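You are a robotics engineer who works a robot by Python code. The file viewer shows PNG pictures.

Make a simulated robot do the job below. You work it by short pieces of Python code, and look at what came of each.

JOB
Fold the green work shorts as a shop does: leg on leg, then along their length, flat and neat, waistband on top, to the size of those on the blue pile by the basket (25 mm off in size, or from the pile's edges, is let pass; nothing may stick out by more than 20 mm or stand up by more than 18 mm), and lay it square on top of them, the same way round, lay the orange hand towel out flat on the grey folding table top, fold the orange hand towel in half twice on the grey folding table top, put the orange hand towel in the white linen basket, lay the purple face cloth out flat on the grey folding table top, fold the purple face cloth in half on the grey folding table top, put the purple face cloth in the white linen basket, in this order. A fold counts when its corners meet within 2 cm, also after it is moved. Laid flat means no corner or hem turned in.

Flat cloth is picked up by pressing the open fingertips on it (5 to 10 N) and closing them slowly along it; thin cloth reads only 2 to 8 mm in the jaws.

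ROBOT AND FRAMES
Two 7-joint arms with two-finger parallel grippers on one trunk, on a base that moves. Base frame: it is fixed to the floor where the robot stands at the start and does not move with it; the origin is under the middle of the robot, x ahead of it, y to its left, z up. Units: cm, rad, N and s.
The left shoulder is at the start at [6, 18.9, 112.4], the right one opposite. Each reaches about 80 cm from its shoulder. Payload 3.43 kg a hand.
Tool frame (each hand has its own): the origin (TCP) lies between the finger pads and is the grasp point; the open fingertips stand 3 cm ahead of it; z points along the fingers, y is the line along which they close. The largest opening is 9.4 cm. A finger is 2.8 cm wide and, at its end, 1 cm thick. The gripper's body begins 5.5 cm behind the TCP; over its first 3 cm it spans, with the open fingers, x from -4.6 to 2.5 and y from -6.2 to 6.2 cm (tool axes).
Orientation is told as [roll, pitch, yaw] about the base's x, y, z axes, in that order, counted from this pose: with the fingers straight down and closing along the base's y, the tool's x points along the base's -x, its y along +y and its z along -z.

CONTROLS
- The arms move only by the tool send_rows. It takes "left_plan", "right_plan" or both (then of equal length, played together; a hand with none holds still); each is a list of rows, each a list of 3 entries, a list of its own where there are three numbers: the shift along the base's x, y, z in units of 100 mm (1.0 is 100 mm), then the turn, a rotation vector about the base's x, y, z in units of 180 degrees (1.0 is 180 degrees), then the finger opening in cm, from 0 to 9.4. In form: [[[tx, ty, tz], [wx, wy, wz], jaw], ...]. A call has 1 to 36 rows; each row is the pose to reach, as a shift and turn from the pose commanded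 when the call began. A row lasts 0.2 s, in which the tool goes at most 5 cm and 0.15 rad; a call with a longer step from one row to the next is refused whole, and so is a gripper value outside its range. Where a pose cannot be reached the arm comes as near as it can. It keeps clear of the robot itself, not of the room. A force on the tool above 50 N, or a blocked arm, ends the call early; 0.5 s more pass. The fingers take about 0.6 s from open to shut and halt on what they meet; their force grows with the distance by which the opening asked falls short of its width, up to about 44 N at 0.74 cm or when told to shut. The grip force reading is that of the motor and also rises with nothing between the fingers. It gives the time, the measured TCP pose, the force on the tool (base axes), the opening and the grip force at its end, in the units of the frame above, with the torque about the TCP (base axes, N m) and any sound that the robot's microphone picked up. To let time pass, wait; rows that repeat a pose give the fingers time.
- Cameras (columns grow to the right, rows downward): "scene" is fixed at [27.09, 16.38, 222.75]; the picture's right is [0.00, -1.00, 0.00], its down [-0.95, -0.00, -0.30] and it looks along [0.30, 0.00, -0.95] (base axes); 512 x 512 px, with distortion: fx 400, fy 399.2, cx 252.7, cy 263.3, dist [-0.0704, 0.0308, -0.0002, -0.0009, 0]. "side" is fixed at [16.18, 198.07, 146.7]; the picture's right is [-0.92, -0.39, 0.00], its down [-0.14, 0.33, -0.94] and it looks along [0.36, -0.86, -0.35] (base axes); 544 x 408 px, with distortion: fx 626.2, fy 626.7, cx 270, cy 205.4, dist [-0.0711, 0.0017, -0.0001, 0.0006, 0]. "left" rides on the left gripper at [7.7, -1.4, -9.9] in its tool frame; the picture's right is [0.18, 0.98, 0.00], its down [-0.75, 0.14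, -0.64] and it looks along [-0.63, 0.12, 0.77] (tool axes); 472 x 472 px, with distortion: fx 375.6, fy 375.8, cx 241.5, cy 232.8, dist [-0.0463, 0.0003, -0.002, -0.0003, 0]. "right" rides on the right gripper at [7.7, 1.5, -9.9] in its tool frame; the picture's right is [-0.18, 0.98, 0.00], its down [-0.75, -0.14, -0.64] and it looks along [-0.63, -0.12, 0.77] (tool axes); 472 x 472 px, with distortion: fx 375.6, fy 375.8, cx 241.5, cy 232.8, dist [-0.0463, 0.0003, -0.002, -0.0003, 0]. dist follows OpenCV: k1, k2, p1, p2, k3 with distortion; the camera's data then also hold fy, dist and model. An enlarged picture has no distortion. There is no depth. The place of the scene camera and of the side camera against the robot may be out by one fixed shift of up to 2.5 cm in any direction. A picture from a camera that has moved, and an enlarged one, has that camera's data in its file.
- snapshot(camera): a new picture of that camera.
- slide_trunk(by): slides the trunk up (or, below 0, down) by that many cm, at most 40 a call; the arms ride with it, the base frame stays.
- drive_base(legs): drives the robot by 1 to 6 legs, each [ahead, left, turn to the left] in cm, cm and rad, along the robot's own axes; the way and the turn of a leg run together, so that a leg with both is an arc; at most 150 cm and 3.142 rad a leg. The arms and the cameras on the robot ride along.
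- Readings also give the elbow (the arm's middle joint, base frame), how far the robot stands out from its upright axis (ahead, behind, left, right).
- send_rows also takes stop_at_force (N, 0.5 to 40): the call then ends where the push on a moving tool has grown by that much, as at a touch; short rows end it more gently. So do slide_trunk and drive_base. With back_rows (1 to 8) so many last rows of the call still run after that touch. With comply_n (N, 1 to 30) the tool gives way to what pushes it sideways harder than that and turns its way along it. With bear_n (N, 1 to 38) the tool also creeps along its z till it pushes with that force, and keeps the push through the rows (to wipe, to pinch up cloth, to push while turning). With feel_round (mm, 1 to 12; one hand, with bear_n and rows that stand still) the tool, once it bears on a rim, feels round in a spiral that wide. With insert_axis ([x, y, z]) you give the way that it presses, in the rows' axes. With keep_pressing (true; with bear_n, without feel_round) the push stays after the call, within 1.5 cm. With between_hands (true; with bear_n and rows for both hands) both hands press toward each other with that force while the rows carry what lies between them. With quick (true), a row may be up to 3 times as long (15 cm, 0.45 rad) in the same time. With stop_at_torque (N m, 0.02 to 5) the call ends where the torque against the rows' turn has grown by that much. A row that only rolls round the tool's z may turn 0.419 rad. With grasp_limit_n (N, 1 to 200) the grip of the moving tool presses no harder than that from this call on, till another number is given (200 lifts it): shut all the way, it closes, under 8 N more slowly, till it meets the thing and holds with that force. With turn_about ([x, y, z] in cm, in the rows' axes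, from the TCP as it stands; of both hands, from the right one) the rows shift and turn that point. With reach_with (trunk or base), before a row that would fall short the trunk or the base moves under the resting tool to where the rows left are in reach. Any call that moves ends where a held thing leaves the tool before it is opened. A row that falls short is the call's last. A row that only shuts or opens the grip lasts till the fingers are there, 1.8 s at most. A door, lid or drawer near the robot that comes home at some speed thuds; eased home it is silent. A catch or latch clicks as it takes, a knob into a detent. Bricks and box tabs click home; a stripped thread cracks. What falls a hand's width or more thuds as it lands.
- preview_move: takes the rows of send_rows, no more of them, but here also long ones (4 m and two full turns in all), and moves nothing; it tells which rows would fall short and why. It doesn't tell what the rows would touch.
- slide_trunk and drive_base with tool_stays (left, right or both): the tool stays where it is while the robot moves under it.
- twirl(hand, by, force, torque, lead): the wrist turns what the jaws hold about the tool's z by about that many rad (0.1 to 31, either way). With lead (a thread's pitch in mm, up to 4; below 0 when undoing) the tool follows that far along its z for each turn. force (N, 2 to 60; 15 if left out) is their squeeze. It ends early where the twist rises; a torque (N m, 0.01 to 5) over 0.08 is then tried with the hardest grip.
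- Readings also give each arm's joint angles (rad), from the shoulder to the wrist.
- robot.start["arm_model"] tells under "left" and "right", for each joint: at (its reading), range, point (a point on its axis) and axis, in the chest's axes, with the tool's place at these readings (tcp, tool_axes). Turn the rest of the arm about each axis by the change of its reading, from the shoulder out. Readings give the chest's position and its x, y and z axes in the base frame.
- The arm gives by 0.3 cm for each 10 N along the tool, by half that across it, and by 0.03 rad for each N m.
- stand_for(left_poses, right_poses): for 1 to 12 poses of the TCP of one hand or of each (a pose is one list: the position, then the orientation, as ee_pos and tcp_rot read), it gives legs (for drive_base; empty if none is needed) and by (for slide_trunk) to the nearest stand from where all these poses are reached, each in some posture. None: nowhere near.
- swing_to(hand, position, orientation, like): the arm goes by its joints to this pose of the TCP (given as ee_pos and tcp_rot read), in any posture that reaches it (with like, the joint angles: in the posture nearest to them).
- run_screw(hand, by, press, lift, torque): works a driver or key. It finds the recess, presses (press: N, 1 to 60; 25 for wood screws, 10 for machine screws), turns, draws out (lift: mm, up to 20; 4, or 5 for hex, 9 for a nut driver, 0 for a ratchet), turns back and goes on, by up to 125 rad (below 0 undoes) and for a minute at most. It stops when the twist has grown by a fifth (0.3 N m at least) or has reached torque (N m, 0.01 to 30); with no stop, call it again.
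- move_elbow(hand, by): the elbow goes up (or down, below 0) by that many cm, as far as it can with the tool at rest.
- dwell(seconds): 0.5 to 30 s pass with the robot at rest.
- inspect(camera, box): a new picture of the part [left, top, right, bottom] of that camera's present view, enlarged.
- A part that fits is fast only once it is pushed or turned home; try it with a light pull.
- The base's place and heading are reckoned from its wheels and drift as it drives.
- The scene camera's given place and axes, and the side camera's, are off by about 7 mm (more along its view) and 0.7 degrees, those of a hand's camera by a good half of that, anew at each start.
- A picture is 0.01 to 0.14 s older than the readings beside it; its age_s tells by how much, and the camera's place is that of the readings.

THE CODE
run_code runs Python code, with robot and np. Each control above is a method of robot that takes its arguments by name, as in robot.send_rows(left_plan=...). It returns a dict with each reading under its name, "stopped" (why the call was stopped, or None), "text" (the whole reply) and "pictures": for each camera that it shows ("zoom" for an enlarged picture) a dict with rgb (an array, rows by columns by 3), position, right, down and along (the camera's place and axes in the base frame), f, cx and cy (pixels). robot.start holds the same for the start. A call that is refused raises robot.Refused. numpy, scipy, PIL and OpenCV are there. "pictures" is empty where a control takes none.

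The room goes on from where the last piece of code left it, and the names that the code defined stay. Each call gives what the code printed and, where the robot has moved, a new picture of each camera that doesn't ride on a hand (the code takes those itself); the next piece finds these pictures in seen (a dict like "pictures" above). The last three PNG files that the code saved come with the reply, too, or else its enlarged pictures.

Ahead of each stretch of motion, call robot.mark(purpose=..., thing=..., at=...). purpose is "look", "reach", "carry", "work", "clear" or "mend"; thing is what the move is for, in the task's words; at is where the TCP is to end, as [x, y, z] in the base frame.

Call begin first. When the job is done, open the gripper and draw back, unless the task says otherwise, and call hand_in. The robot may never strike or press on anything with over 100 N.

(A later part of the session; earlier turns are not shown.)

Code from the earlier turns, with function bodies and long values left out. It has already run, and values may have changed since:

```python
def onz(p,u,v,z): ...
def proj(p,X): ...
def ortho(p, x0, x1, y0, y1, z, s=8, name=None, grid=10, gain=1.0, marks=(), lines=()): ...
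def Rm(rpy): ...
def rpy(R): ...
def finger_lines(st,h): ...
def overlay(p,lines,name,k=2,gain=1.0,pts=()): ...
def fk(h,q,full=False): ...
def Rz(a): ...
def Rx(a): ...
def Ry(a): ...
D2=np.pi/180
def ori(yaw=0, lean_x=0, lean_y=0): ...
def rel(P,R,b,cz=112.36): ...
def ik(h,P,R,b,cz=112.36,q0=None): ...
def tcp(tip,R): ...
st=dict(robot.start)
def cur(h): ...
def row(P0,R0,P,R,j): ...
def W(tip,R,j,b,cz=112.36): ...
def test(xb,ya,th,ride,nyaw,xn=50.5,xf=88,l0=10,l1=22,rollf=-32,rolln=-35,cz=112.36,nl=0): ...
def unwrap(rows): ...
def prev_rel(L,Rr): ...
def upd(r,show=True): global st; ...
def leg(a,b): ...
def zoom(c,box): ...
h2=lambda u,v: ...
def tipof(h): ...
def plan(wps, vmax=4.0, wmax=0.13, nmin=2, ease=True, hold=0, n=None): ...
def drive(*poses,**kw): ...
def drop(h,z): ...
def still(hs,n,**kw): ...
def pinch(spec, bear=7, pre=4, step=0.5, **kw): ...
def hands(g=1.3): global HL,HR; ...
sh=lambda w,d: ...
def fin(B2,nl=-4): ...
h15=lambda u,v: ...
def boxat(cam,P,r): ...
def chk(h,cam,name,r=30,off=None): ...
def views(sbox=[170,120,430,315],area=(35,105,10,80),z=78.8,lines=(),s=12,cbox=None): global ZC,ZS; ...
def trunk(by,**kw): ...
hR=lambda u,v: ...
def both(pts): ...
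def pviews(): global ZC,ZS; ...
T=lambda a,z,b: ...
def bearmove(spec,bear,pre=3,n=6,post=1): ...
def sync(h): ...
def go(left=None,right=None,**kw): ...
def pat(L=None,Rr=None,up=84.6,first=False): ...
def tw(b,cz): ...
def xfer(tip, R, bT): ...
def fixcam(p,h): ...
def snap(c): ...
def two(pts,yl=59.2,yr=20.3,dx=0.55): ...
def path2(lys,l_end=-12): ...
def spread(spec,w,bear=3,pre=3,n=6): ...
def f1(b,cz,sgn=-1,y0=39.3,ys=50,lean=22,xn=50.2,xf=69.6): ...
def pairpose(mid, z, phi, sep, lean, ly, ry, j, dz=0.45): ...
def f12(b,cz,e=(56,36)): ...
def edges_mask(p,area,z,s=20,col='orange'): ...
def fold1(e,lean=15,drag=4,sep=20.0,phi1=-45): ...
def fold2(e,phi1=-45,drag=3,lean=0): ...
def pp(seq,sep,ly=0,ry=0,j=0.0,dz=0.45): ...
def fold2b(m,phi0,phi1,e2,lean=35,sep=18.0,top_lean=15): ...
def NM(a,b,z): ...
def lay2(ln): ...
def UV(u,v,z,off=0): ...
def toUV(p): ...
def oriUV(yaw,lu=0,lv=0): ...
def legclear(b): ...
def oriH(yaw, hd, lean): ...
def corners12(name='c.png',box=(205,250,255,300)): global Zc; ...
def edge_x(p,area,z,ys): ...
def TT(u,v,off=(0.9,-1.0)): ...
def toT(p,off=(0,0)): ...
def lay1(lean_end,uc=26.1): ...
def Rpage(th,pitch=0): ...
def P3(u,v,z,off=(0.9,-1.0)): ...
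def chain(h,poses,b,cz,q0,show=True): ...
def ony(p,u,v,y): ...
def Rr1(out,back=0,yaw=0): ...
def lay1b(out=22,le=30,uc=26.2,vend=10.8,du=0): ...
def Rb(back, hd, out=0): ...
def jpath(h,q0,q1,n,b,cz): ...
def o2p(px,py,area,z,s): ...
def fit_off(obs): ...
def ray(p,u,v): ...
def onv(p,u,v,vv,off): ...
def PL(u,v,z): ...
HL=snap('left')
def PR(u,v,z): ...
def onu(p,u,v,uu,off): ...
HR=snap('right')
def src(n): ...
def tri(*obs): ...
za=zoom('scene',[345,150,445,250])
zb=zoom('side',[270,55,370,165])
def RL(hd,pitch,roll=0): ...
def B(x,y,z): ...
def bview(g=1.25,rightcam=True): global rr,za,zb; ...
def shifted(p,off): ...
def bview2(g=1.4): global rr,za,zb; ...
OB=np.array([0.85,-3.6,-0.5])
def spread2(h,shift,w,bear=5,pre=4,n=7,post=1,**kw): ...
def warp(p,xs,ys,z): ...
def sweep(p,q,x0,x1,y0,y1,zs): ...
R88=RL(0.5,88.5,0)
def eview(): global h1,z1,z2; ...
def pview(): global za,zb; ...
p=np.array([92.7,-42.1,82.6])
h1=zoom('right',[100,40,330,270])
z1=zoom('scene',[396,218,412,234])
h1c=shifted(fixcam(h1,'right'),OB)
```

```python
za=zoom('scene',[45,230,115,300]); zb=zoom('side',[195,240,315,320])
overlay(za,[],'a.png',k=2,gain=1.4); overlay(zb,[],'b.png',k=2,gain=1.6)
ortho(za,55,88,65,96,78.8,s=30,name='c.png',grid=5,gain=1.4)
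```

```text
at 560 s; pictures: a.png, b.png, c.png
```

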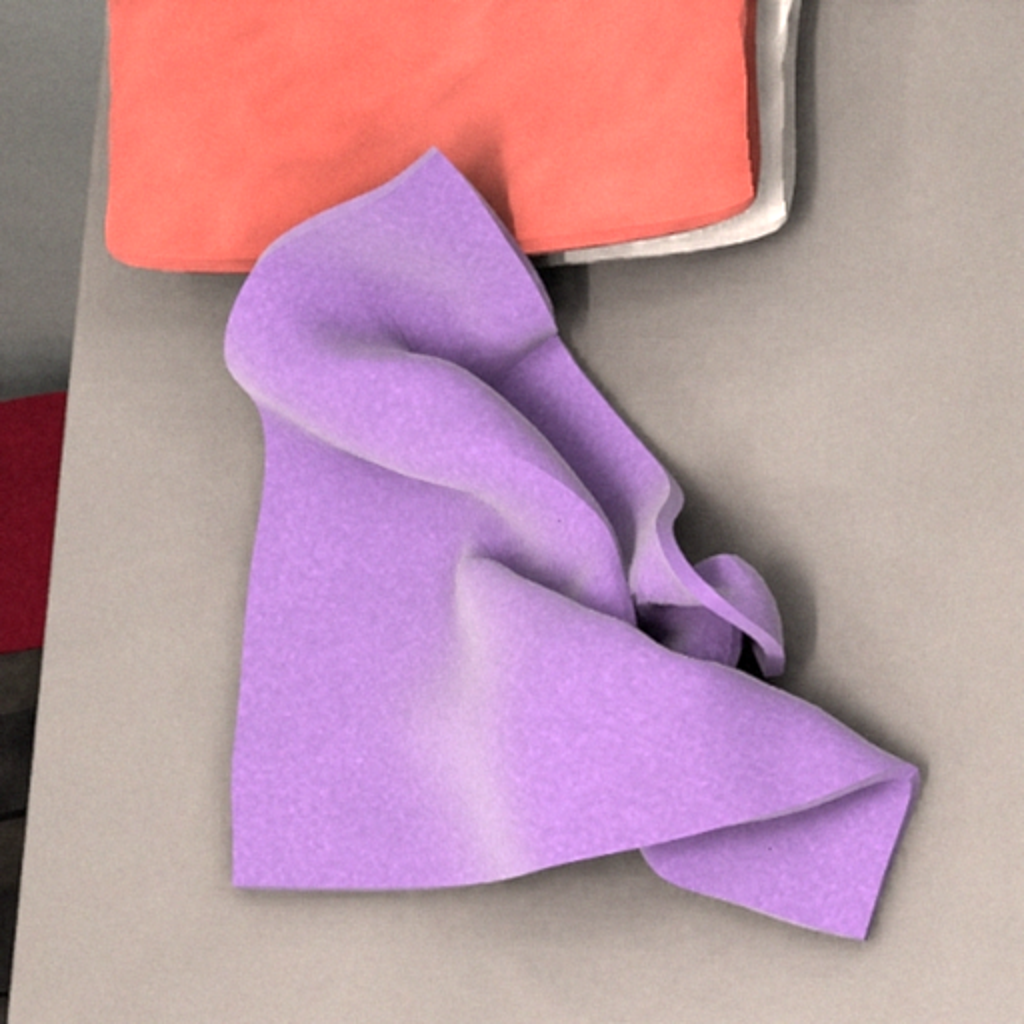

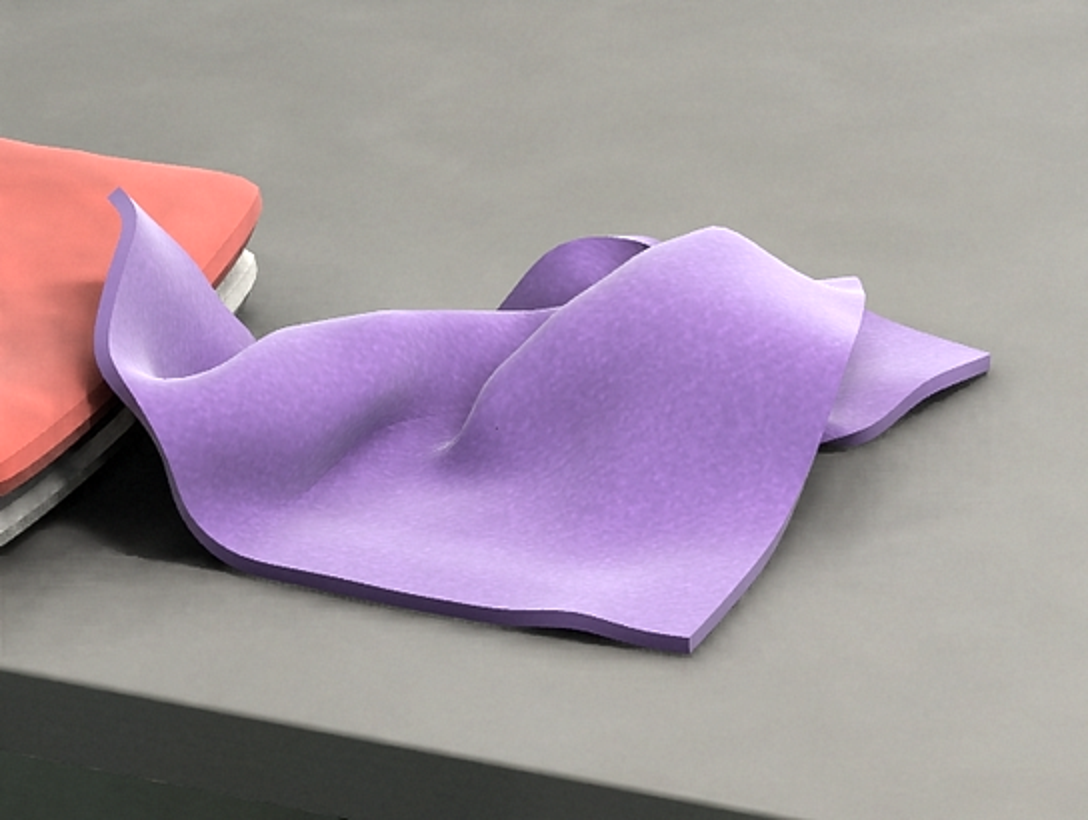

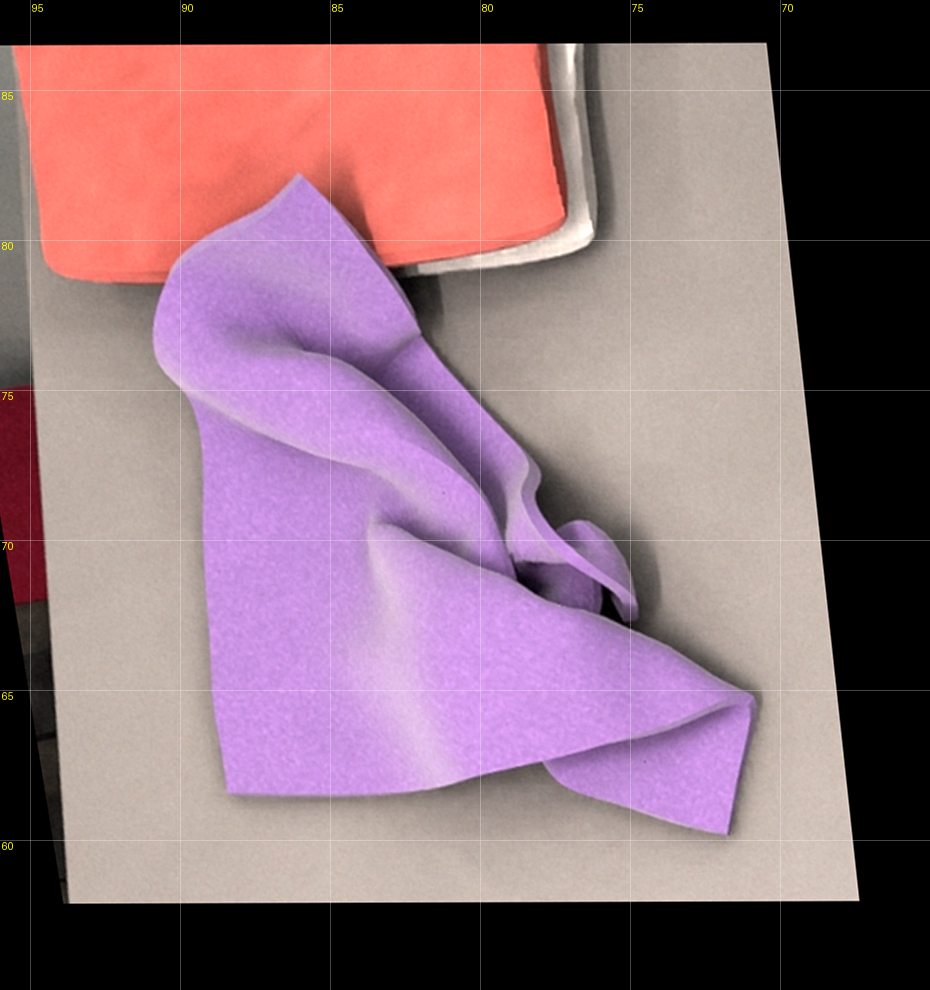

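```python
def tri2(a,b): return tri((za,a[0]/2,a[1]/2),(zb,b[0]/2,b[1]/2))
print('A',tri2((234,885),(690,640)))
print('B',tri2((434,149),(120,188)))
print('C',tri2((866,938),(988,354)))
print('tip',tri2((916,768),(858,278)),tri2((916,768),(868,312)))
def curve3d(pa,pb):
    pb=np.array(pb,float); seg=np.concatenate([np.linspace(pb[i],pb[i+1],40) for i in range(len(pb)-1)])
    out=[]
    for a in pa:
        best=min(((tri2(a,b)[1][0],tuple(b)) for b in seg))
        out.append((tri2(a,best[1])[0],best[0]))
    return out
edgeS=[(690,640),(745,575),(790,510),(825,430),(845,365),(860,315),(864,292),(858,278)]
E=curve3d([(234,885),(380,888),(500,878),(580,860),(660,843),(740,824),(820,803),(880,780),(910,769)],edgeS)
for e in E: print('edge',e)
P=np.array([e[0] for e in E]); print('len',np.linalg.norm(np.diff(P,axis=0),axis=1).sum())
ridgeS=[(440,455),(480,385),(560,310),(650,248),(720,227),(770,255),(815,280),(858,278)]
for e in curve3d([(470,558),(550,585),(640,632),(720,665),(800,698),(860,738)],ridgeS): print('ridge',e)
edgeL=[(690,640),(560,612),(400,595),(240,560),(185,500),(160,440),(110,370),(105,300),(125,215),(118,190)]
E=curve3d([(234,885),(238,720),(252,560),(265,450),(255,400),(226,345),(250,270),(310,220),(390,182),(434,149)],edgeL)
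for e in E: print('edgeAB',e)
```

```text
A (array([61.97, 88.62, 78.5 ]), [0.33, 0.33])
B (array([80.1 , 83.24, 84.72]), [0.23, 0.23])
C (array([60.55, 71.86, 78.55]), [0.29, 0.29])
tip (array([64.79, 70.7 , 79.47]), [0.19, 0.19]) (array([64.7 , 70.91, 78.69]), [0.1, 0.1])
edge (array([61.26, 87.71, 80.08]), 0.0)
edge (array([60.93, 83.2 , 81.68]), 0.12)
edge (array([61.71, 80.86, 80.26]), 0.28)
edge (array([62.35, 79.2 , 79.45]), 0.24)
edge (array([63.06, 77.62, 78.37]), 0.22)
edge (array([63.78, 75.97, 77.38]), 0.17)
edge (array([64.49, 74.23, 76.54]), 0.09)
edge (array([65.77, 73.76, 73.73]), 0.0)
edge (array([66.31, 73.32, 72.84]), 0.0)
len 20.0055211828676
ridge (array([69.52, 81.91, 82.03]), 0.0)
ridge (array([68.61, 79.44, 82.68]), 0.0)
ridge (array([67.25, 76.79, 83.05]), 0.0)
ridge (array([66.6 , 74.96, 82.25]), 0.0)
ridge (array([66.09, 73.32, 80.94]), 0.01)
ridge (array([65.27, 72.  , 80.  ]), 0.0)
edgeAB (array([61.97, 88.62, 78.5 ]), 0.33)
edgeAB (array([66.06, 88.96, 78.72]), 0.02)
edgeAB (array([70.51, 89.33, 78.54]), 0.01)
edgeAB (array([73.58, 89.42, 78.61]), 0.02)
edgeAB (array([74.71, 89.48, 79.41]), 0.01)
edgeAB (array([75.69, 89.63, 81.07]), 0.0)
edgeAB (array([77.38, 88.71, 82.24]), 0.0)
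edgeAB (array([78.65, 87.15, 82.6 ]), 0.0)
edgeAB (array([79.77, 85.24, 82.5 ]), 0.0)
edgeAB (array([80.13, 83.48, 83.99]), 0.0)
at 560 s; pictures: none, as the robot has not moved
```

```python
bb=(18,52,10*D2)
for cz in (123,116):
    print('cz',cz)
    for h,t,R,q0 in [('left',[66,86.5,78.3],ori(-90),[0.2,1,0.4,1.3,0,0.5,-1.8]),('left',[72,85,86],ori(-90,-20,0),[0.2,1,0.4,1.3,0,0.5,-1.8]),('right',[63,73.5,78.5],ori(-14),[-0.6,1,0.4,1.3,0,0.5,1]),
                     ('left',[66,70,107],ori(-80),[0,0.6,0.4,1.6,0,0.5,-1.5]),('right',[70,48,107],ori(100),[0,0.6,0.4,1.6,0,0.5,-1.5]),('left',[46,68,79],ori(-80),[0,0.6,0.4,1.6,0,0.5,-1.5]),('right',[50,46,79],ori(100),[0,0.6,0.4,1.6,0,0.5,-1.5])]:
        r=ik(h,tcp(np.array(t,float),R),R,bb,cz,np.array(q0)); print(h,t,r[0],round(r[1],2))
print(ori(-90,-20,0).round(2))
```

```text
cz 123
left [66, 86.5, 78.3] [ 0.14  1.31  0.29  1.01 -0.    0.53 -1.89] 0.0
left [72, 85, 86] [ 0.05  1.51 -0.22  1.03 -0.09  0.94 -1.75] 5.03
right [63, 73.5, 78.5] [-0.65  1.56  0.08  0.71  0.    0.79  1.07] 0.0
left [66, 70, 107] [-0.21  0.57  0.24  1.45  0.    0.88 -1.36] 0.0
right [70, 48, 107] [-0.13  0.55  0.24  1.48  0.    0.87 -1.44] 0.0
left [46, 68, 79] [-0.32  0.81  0.81  1.71 -0.   -0.18 -1.25] 0.0
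right [50, 46, 79] [-0.29  0.81  0.81  1.71 -0.   -0.18 -1.28] 0.0
cz 116
left [66, 86.5, 78.3] [ 0.14  1.08  0.32  1.16 -0.    0.57 -1.89] 0.0
left [72, 85, 86] [ 0.05  1.32 -0.22  1.19 -0.09  0.94 -1.75] 5.52
right [63, 73.5, 78.5] [-0.65  1.3   0.16  0.89  0.    0.79  1.07] 0.0
left [66, 70, 107] [-0.21  0.65 -0.22  1.71  0.    0.94 -1.36] 1.32
right [70, 48, 107] [-0.13  0.64 -0.21  1.73  0.    0.94 -1.44] 1.18
left [46, 68, 79] [-0.32  0.57  0.77  1.9  -0.   -0.09 -1.25] 0.0
right [50, 46, 79] [-0.29  0.57  0.77  1.9  -0.   -0.1  -1.27] 0.0
[[-0.    0.94 -0.34]
 [ 1.    0.    0.  ]
 [ 0.   -0.34 -0.94]]
at 560 s; pictures: none, as the robot has not moved
```

```python
robot.mark(purpose='reach',thing='purple face cloth',at=[66,86.5,81.3])
drive((13,-25.3,3),(13,22,6),(20,52,10))
print(st['stopped'])
za=zoom('scene',[30,200,270,400]); 
L=finger_lines(st,'right')+finger_lines(st,'left')
overlay(za,L,'a.png',k=2,gain=1.3)
zb=zoom('side',[190,90,450,320]); overlay(zb,L,'b.png',k=2,gain=1.4)
```

```text
t 566.6 stopped: None base [19.55, 51.94, 0.169] cz [19.68, 51.86, 123.07]
  left tip [ 56.65  75.7  104.65] rot [0.003, 0.0, 0.69] F [0.3, 0.2, 0.4] jaw 4.89 grip 0.0
  right tip [65.14 39.68 91.99] rot [0.021, 0.005, -1.442] F [0.1, -0.1, 0.0] jaw 6.16 grip 0.0
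None
at 567 s; pictures: scene, side, a.png, b.png
```

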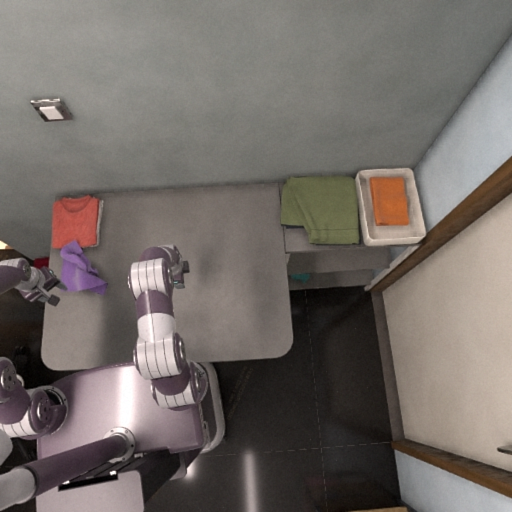

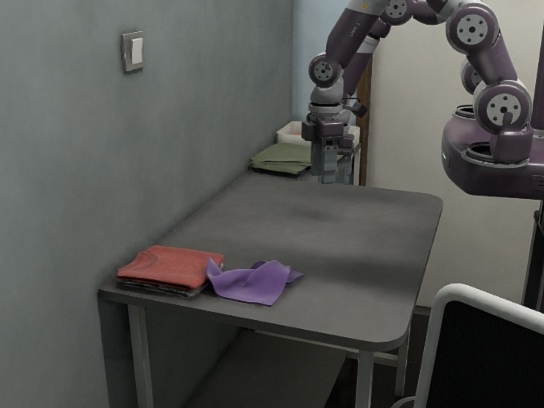

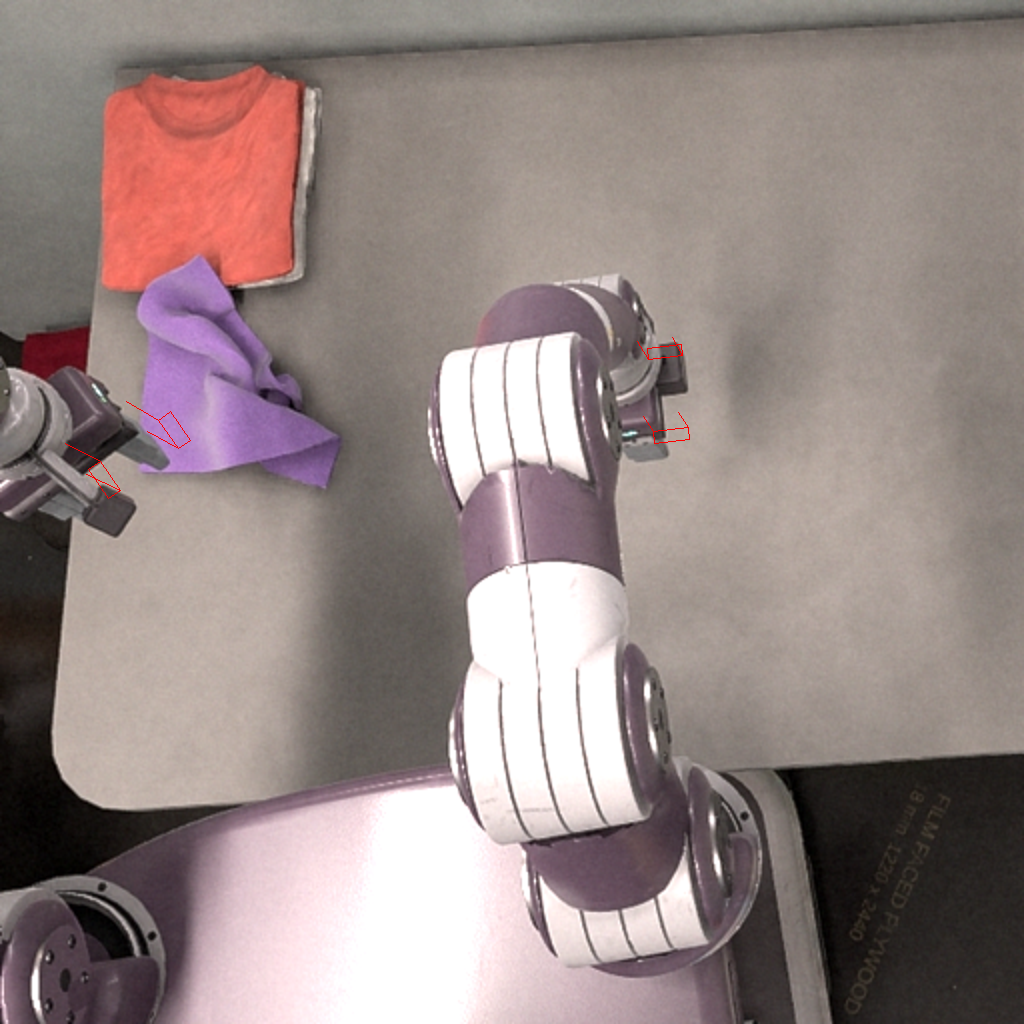

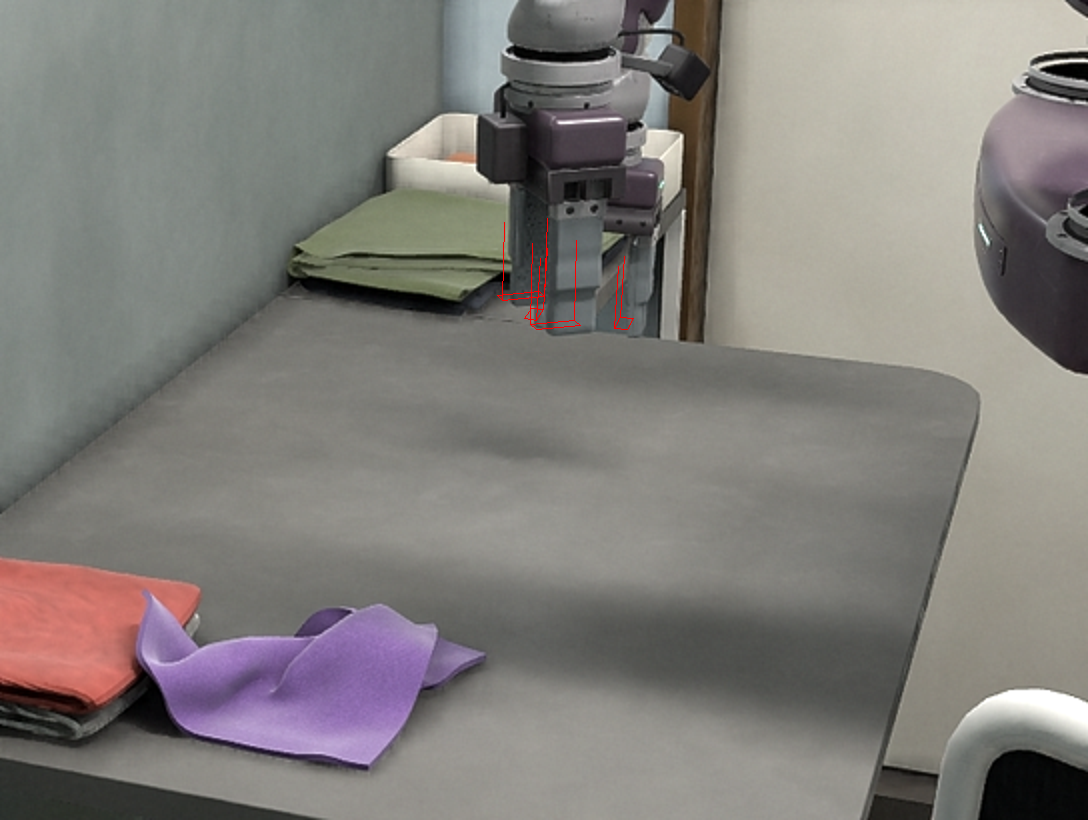

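```python
hl=snap('left'); overlay(hl,[],'c.png',k=2,gain=1.3)
z1=zoom('scene',[30,270,90,330]); overlay(z1,finger_lines(st,'left'),'a.png',k=2,gain=1.4)
z2=zoom('side',[300,150,360,195]); overlay(z2,finger_lines(st,'left')+finger_lines(st,'right'),'b.png',k=2,gain=1.6)
```

```text
at 567 s; pictures: c.png, a.png, b.png
```

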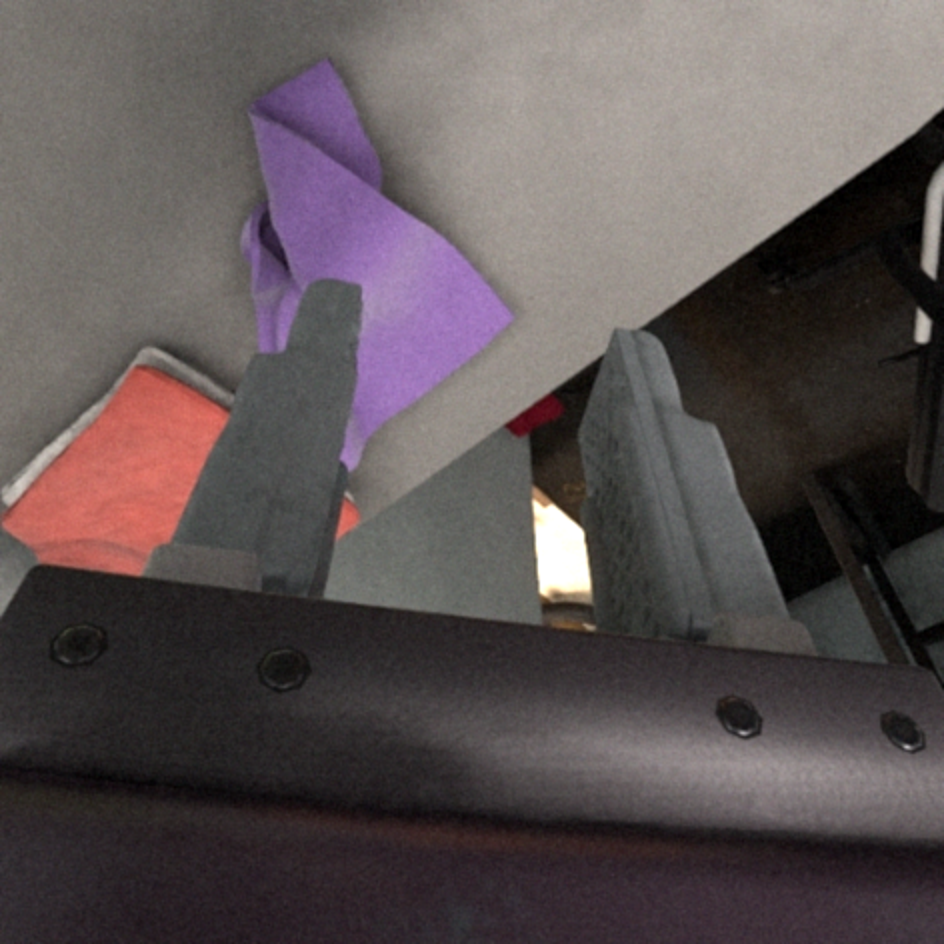

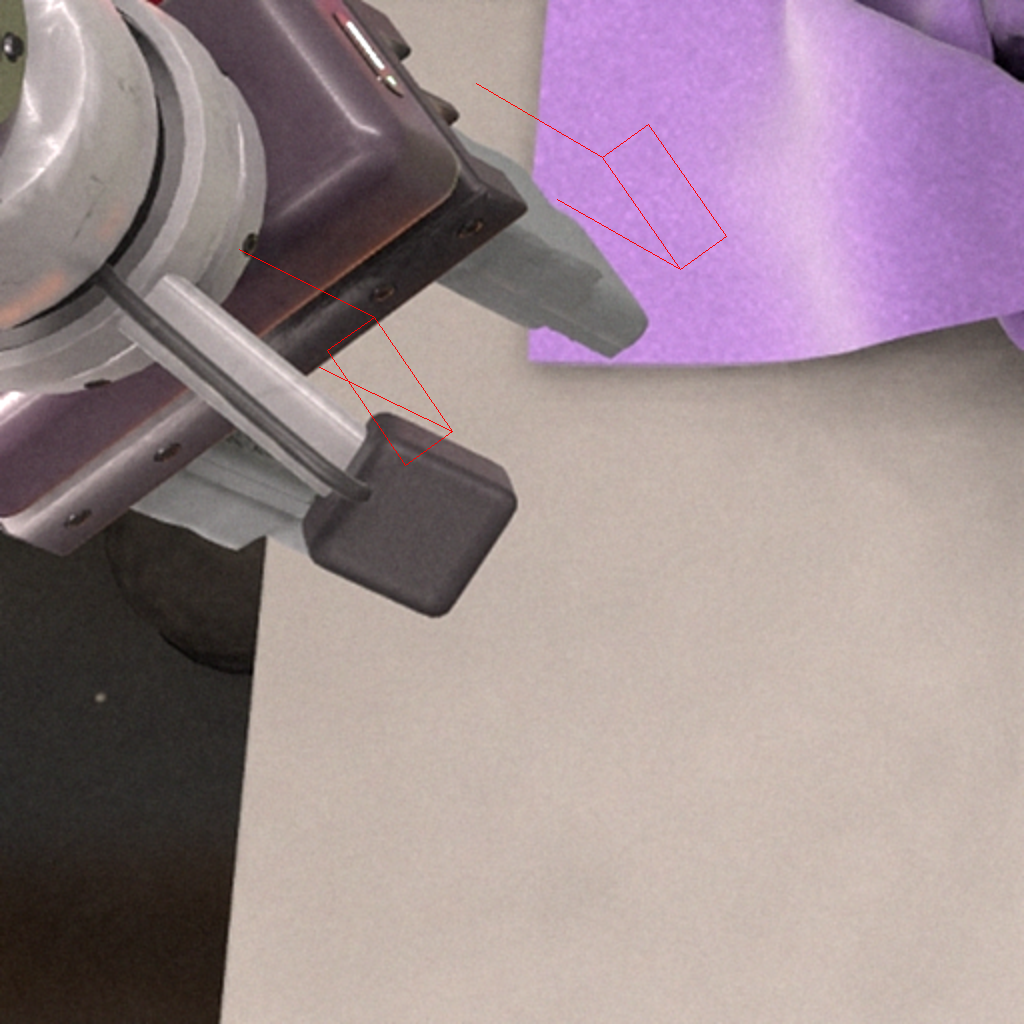

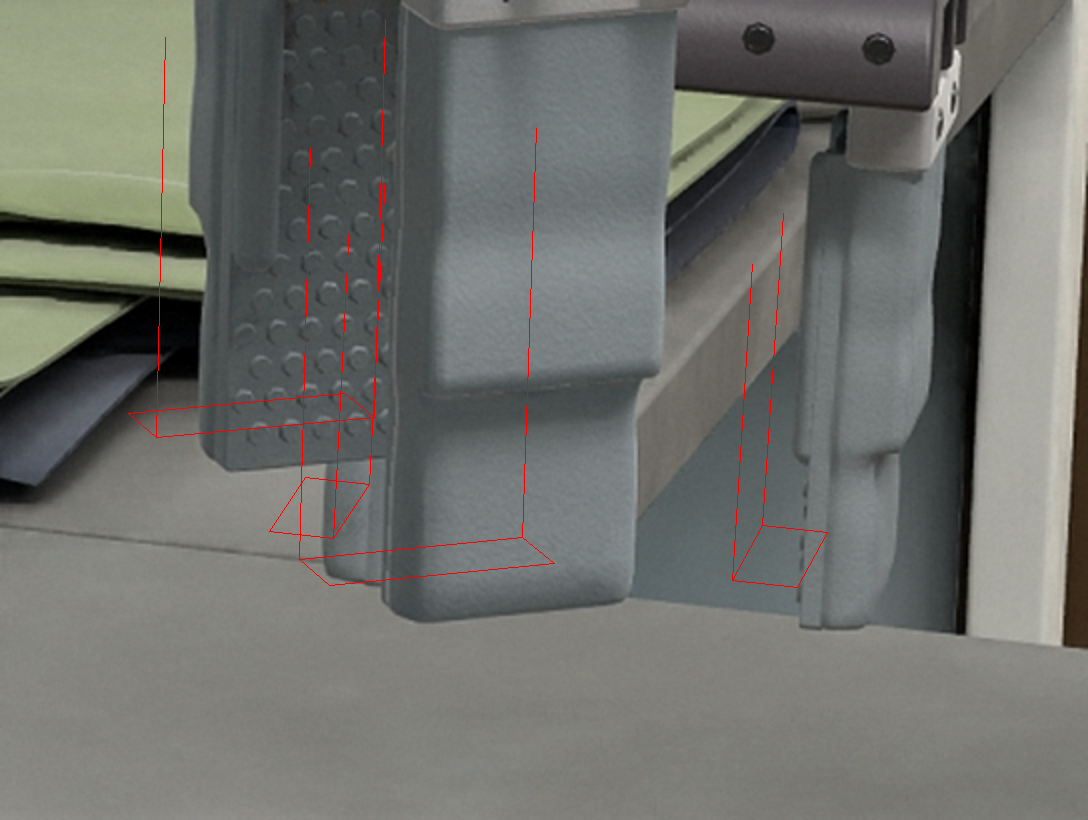

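```python
for n,(u,v,z) in dict(A=(514,318,78.4),C=(329,58,78.4),tip=(248,110,79.3),flap=(382,170,78.6)).items(): print(n,onz(hl,u/2,v/2,z))
print('scene finger',onz(z1,612/2,358/2,104.9),'told',onz(z1,681/2,269/2,104.65))
print('side L real',ony(z2,230/2,471/2,76.4),'told',ony(z2,156/2,437/2,74.8))
print('side R real',ony(z2,802/2,628/2,42.2),'told',ony(z2,733/2,580/2,40.6))
for l in finger_lines(st,'left')[:1]+finger_lines(st,'right')[:1]: print(np.array(l).round(1))
print('R scene real',onz(za,668/2,457/2,92.3),'told',onz(za,690/2,438/2,92.0))
```

```text
A [63.92 87.41 78.4 ]
C [62.09 71.18 78.4 ]
tip [66.44 70.19 79.3 ]
flap [63.76 76.39 78.6 ]
scene finger [ 55.35  73.8  104.9 ] told [ 57.11  72.89 104.65]
side L real [ 57.76  76.4  104.91] told [ 59.25  74.8  104.67]
side R real [60.33 42.2  91.84] told [61.9 40.6 91.9]
[[ 59.3  74.7 104.6]
 [ 57.1  72.9 104.6]
 [ 57.8  72.1 104.6]
 [ 59.9  73.9 104.6]
 [ 59.3  74.7 104.6]]
[[62.3 37.9 91.9]
 [61.9 40.7 91.9]
 [60.9 40.5 91.9]
 [61.3 37.8 91.9]
 [62.3 37.9 91.9]]
R scene real [59.64 39.25 92.3 ] told [61.31 37.6  92.  ]
at 567 s; pictures: none, as the robot has not moved
```

```python
OL3=np.array([1.9,-1.05,-0.25]); OR3=np.array([1.65,-1.4,0.0])
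RA=ori(93.7)
robot.mark(purpose='reach',thing='purple face cloth',at=[66.85,86.05,81.3])
Lw=[(np.array([65,84.5,92.]),ori(80),4.5),(np.array([66.85,86.05,82.5]),RA,4.5)]
Rw=[(np.array([62,55,91.]),ori(-45),5.0),(np.array([61,64,88.]),ori(-14),4.4)]
go(left=Lw,right=Rw,dry=True)
go(left=Lw,right=Rw,vmax=3.5,hold=1)
hands()
```

```text
PREVIEW 12 rows: every row is in reach
t 570.3 stopped: None base [19.56, 51.96, 0.169] cz [19.81, 52.2, 123.08]
  left tip [66.89 86.23 82.49] rot [0.005, 0.004, 1.636] F [-0.2, 0.2, 0.0] jaw 4.6 grip 0.0
  right tip [61.13 64.14 87.99] rot [0.002, 0.004, -0.244] F [0.2, -0.2, 0.0] jaw 4.55 grip 0.1
  extra {"left joints allow a turn about the tool's z of": [4.189, -1.571], "right joints allow a turn about the tool's z of": [1.92, -3.84]}
at 570 s; pictures: scene, side, hands.png
```

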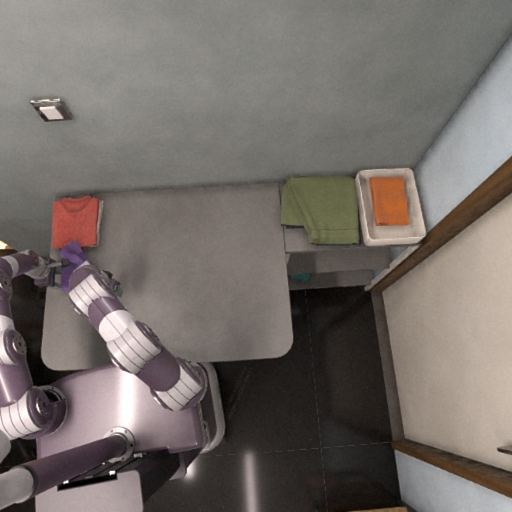

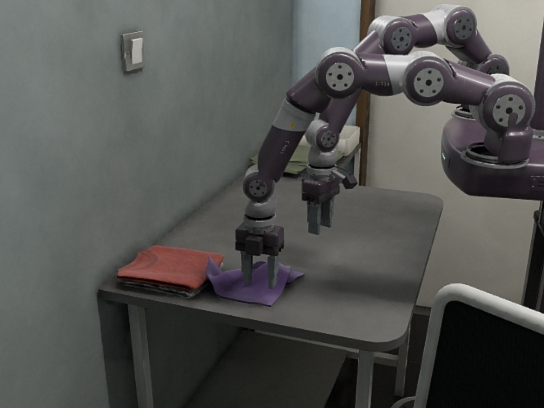

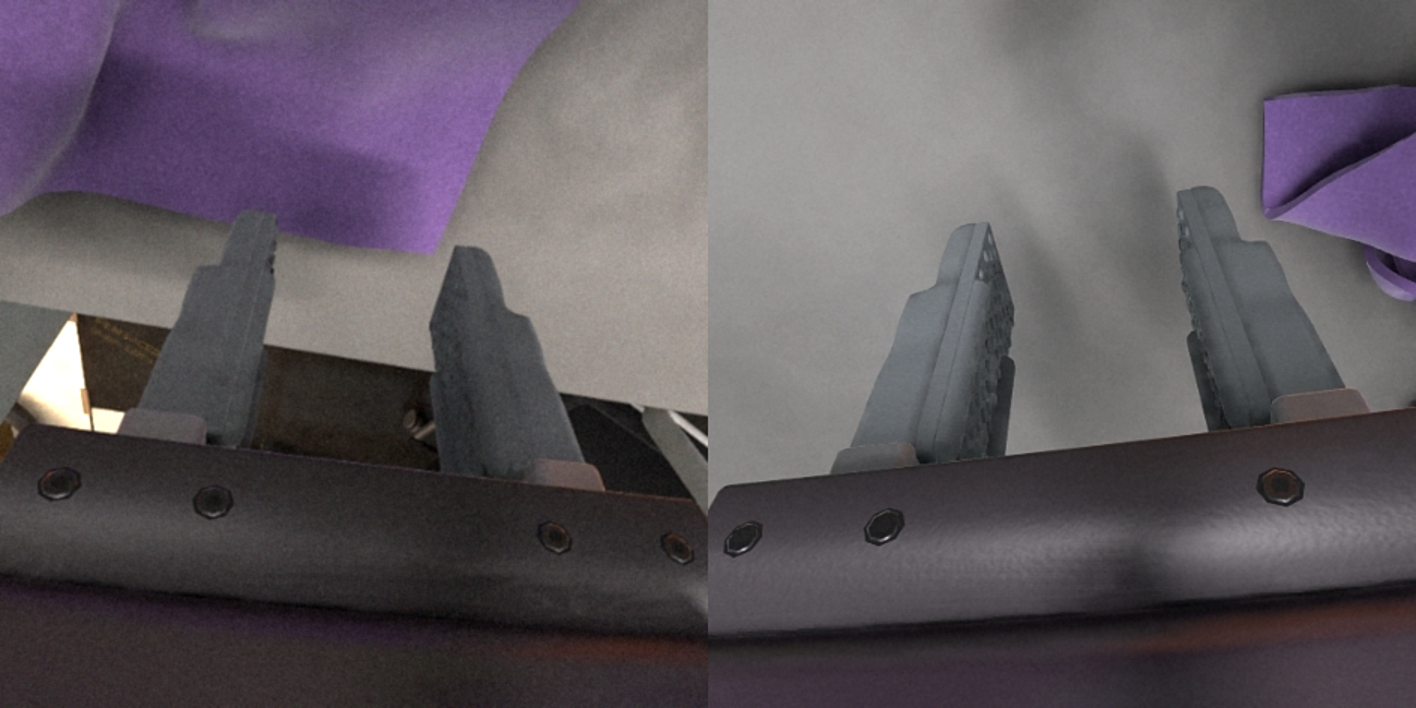

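```python
k=1.5
print('A',onz(HL,436/k,254/k,78.45),'edge',onz(HL,480/k,148/k,78.5),'left edge',onz(HL,290/k,236/k,78.45))
for n,(u,v,z) in dict(C=(1265-708,100,78.9),tip=(1267-708,216,79.6),flap=(1400-708,86,79.0)).items(): print(n,onz(HR,u/k,v/k,z))
overlay(HL,drop('left',78.45),'a.png',k=2,gain=1.4)
```

```text
A [63.95 87.46 78.45] edge [63.88 83.65 78.5 ] left edge [68.93 88.01 78.45]
C [62.81 70.95 78.9 ]
tip [67.16 69.91 79.6 ]
flap [64.35 75.56 79.  ]
at 570 s; pictures: a.png
```

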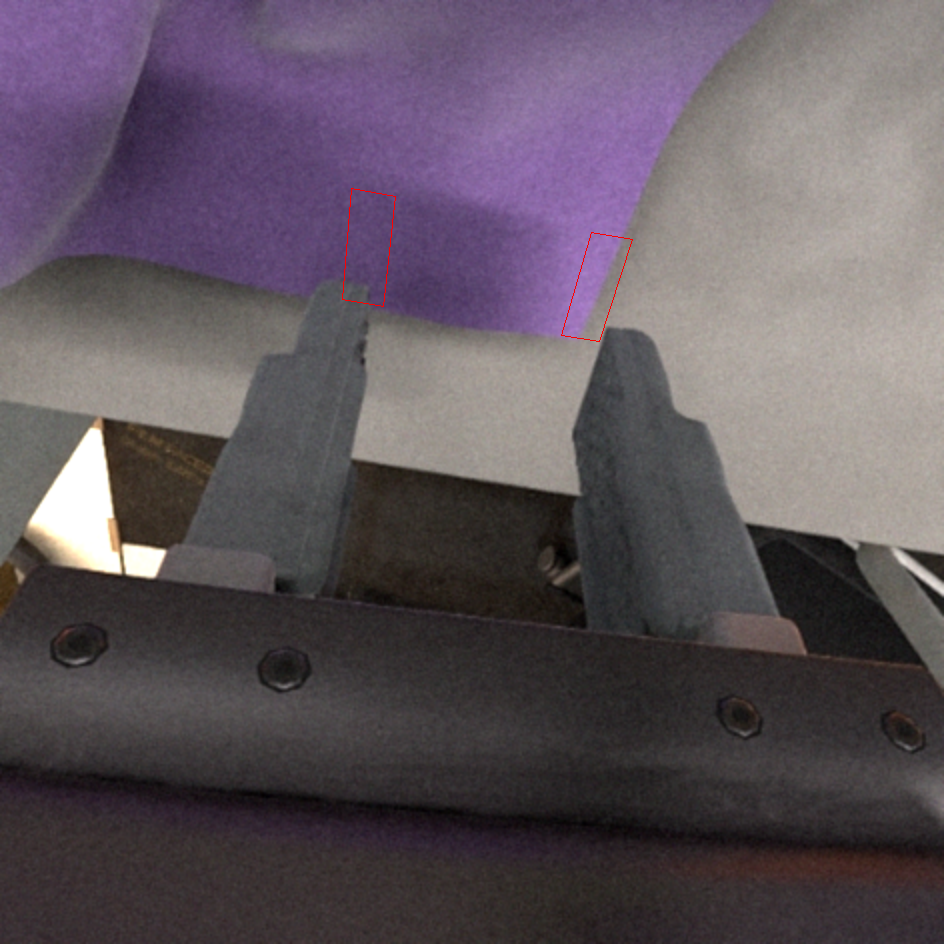

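```python
go(left=[(np.array([67.05,85.85,78.9]),RA,4.5)],vmax=1.5)
pinch({'left':(2.1,0.13,0)},bear=7)
print(st['left_gripper_width'],st['left_grip_force'])
if st['left_gripper_width']>0.2:
    robot.mark(purpose='work',thing='purple face cloth',at=[73,85,89])
    RA2=ori(93.7,8,-22)
    wp=[(np.array([70,85.8,82.5]),ori(93.7,3,-8),0.0),(np.array([73,84.0,87.0]),RA2,0.0)]
    go(left=wp,dry=True); go(left=wp,vmax=1.6,hold=1)
hands()
zb=zoom('side',[190,200,330,315]); overlay(zb,[],'b.png',k=2,gain=1.5)
```

```text
t 571.3 stopped: None base [19.56, 51.96, 0.169] cz [19.82, 52.2, 123.08]
  left tip [67.06 86.02 78.89] rot [0.005, 0.005, 1.636] F [0.1, 0.0, 0.3] jaw 4.6 grip 0.1
  right tip [61.14 64.15 87.99] rot [0.002, 0.002, -0.246] F [0.0, -0.1, 0.0] jaw 4.55 grip 0.1
  extra {"left joints allow a turn about the tool's z of": [4.363, -1.571]}
t 574.5 stopped: None base [19.56, 51.96, 0.169] cz [19.69, 52.15, 123.09]
  left tip [69.16 86.13 78.21] rot [-0.005, 0.0, 1.639] F [-1.6, 0.1, 6.1] jaw 0.44 grip 43.9
  right tip [61.09 64.1  88.01] rot [0.002, 0.002, -0.246] F [0.0, 0.0, 0.0] jaw 4.55 grip 0.1
  extra {'left_mean force': [-1.72, 0.21, 7.03], 'right_mean force': [0.07, -0.22, -0.07], "left joints allow a turn about the tool's z of": [4.363, -1.571]}
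0.44 43.9
PREVIEW 4 rows: every row is in reach
t 576.6 stopped: None base [19.56, 51.96, 0.169] cz [19.8, 52.23, 123.07]
  left tip [73.03 84.01 86.99] rot [-0.108, 0.396, 1.634] F [0.0, 0.2, 0.0] jaw 0.42 grip 44.1
  right tip [61.04 64.17 87.99] rot [0.002, 0.004, -0.246] F [0.3, -0.4, -0.3] jaw 4.55 grip 0.1
  extra {"left joints allow a turn about the tool's z of": [3.84, -2.094]}
at 577 s; pictures: scene, side, hands.png, b.png
```

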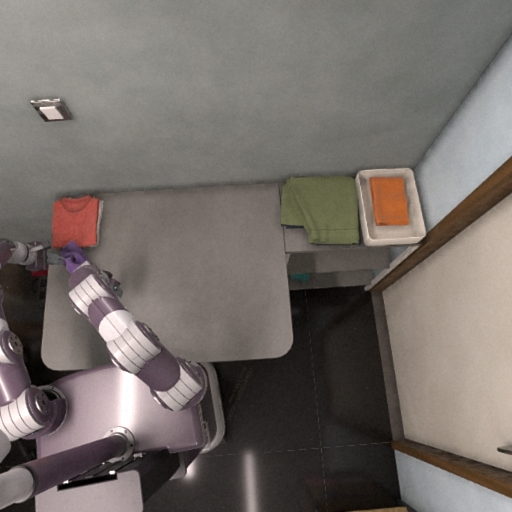

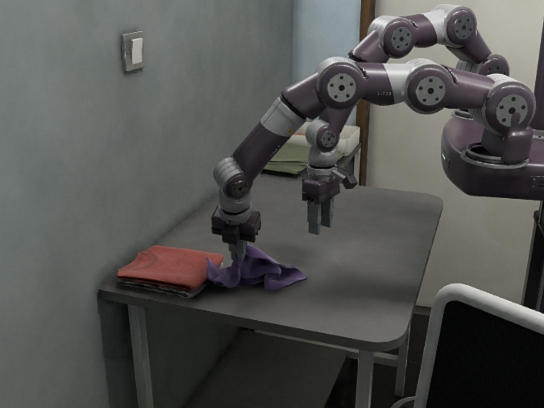

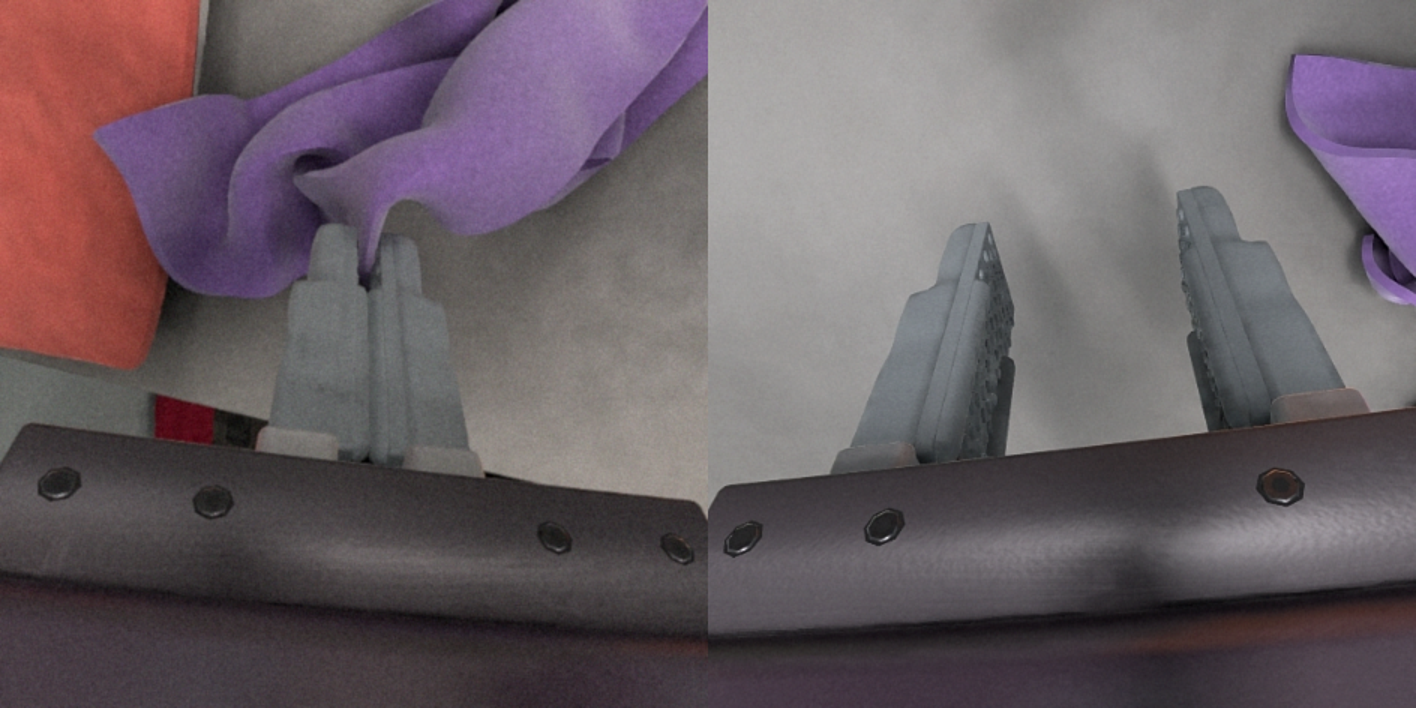

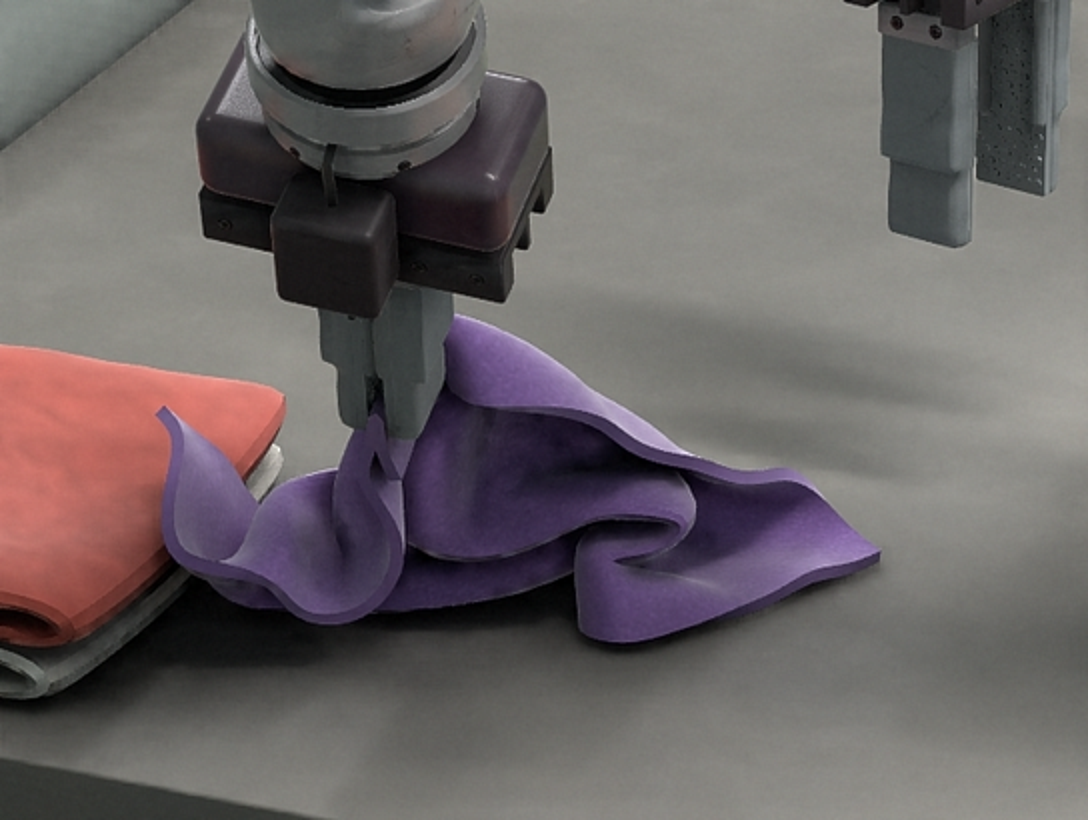

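```python
h1=fixcam(zoom('right',[340,0,472,170]),'right'); overlay(h1,[],'a.png',k=2,gain=1.5)
z2=zoom('side',[255,250,315,295]); overlay(z2,[],'b.png',k=2,gain=1.8)
hRc=shifted(HR,OR3+[0.5,0.3,0])
k=1.5
print('C',onz(HR,(1295-708)/k,55/k,78.9),tri((hRc,(1295-708)/k,55/k),(zb,880/2,552/2)))
print('CD edge',onz(HR,(1412-708)/k,68/k,79.0))
for a,b in [((1287,105),(800,478)),((1310,143),(735,470)),((1400,155),(650,445))]:
    print(tri((hRc,(a[0]-708)/k,a[1]/k),(zb,b[0]/2,b[1]/2)))
print('CD end',onz(zb,620/2,642/2,78.5), onz(zb,790/2,590/2,78.7),onz(zb,880/2,560/2,78.5))
```

```text
C [61.65 72.27 78.9 ] (array([59.53, 73.42, 78.64]), [0.05, 0.05])
CD edge [63.81 76.01 79.  ]
(array([61.67, 72.73, 80.09]), [0.99, 0.99])
(array([63.64, 73.28, 80.09]), [1.17, 1.17])
(array([65.26, 75.96, 81.53]), [1.63, 1.63])
CD end [65.09 82.25 78.5 ] [61.23 77.2  78.7 ] [59.38 73.72 78.5 ]
at 577 s; pictures: a.png, b.png
```

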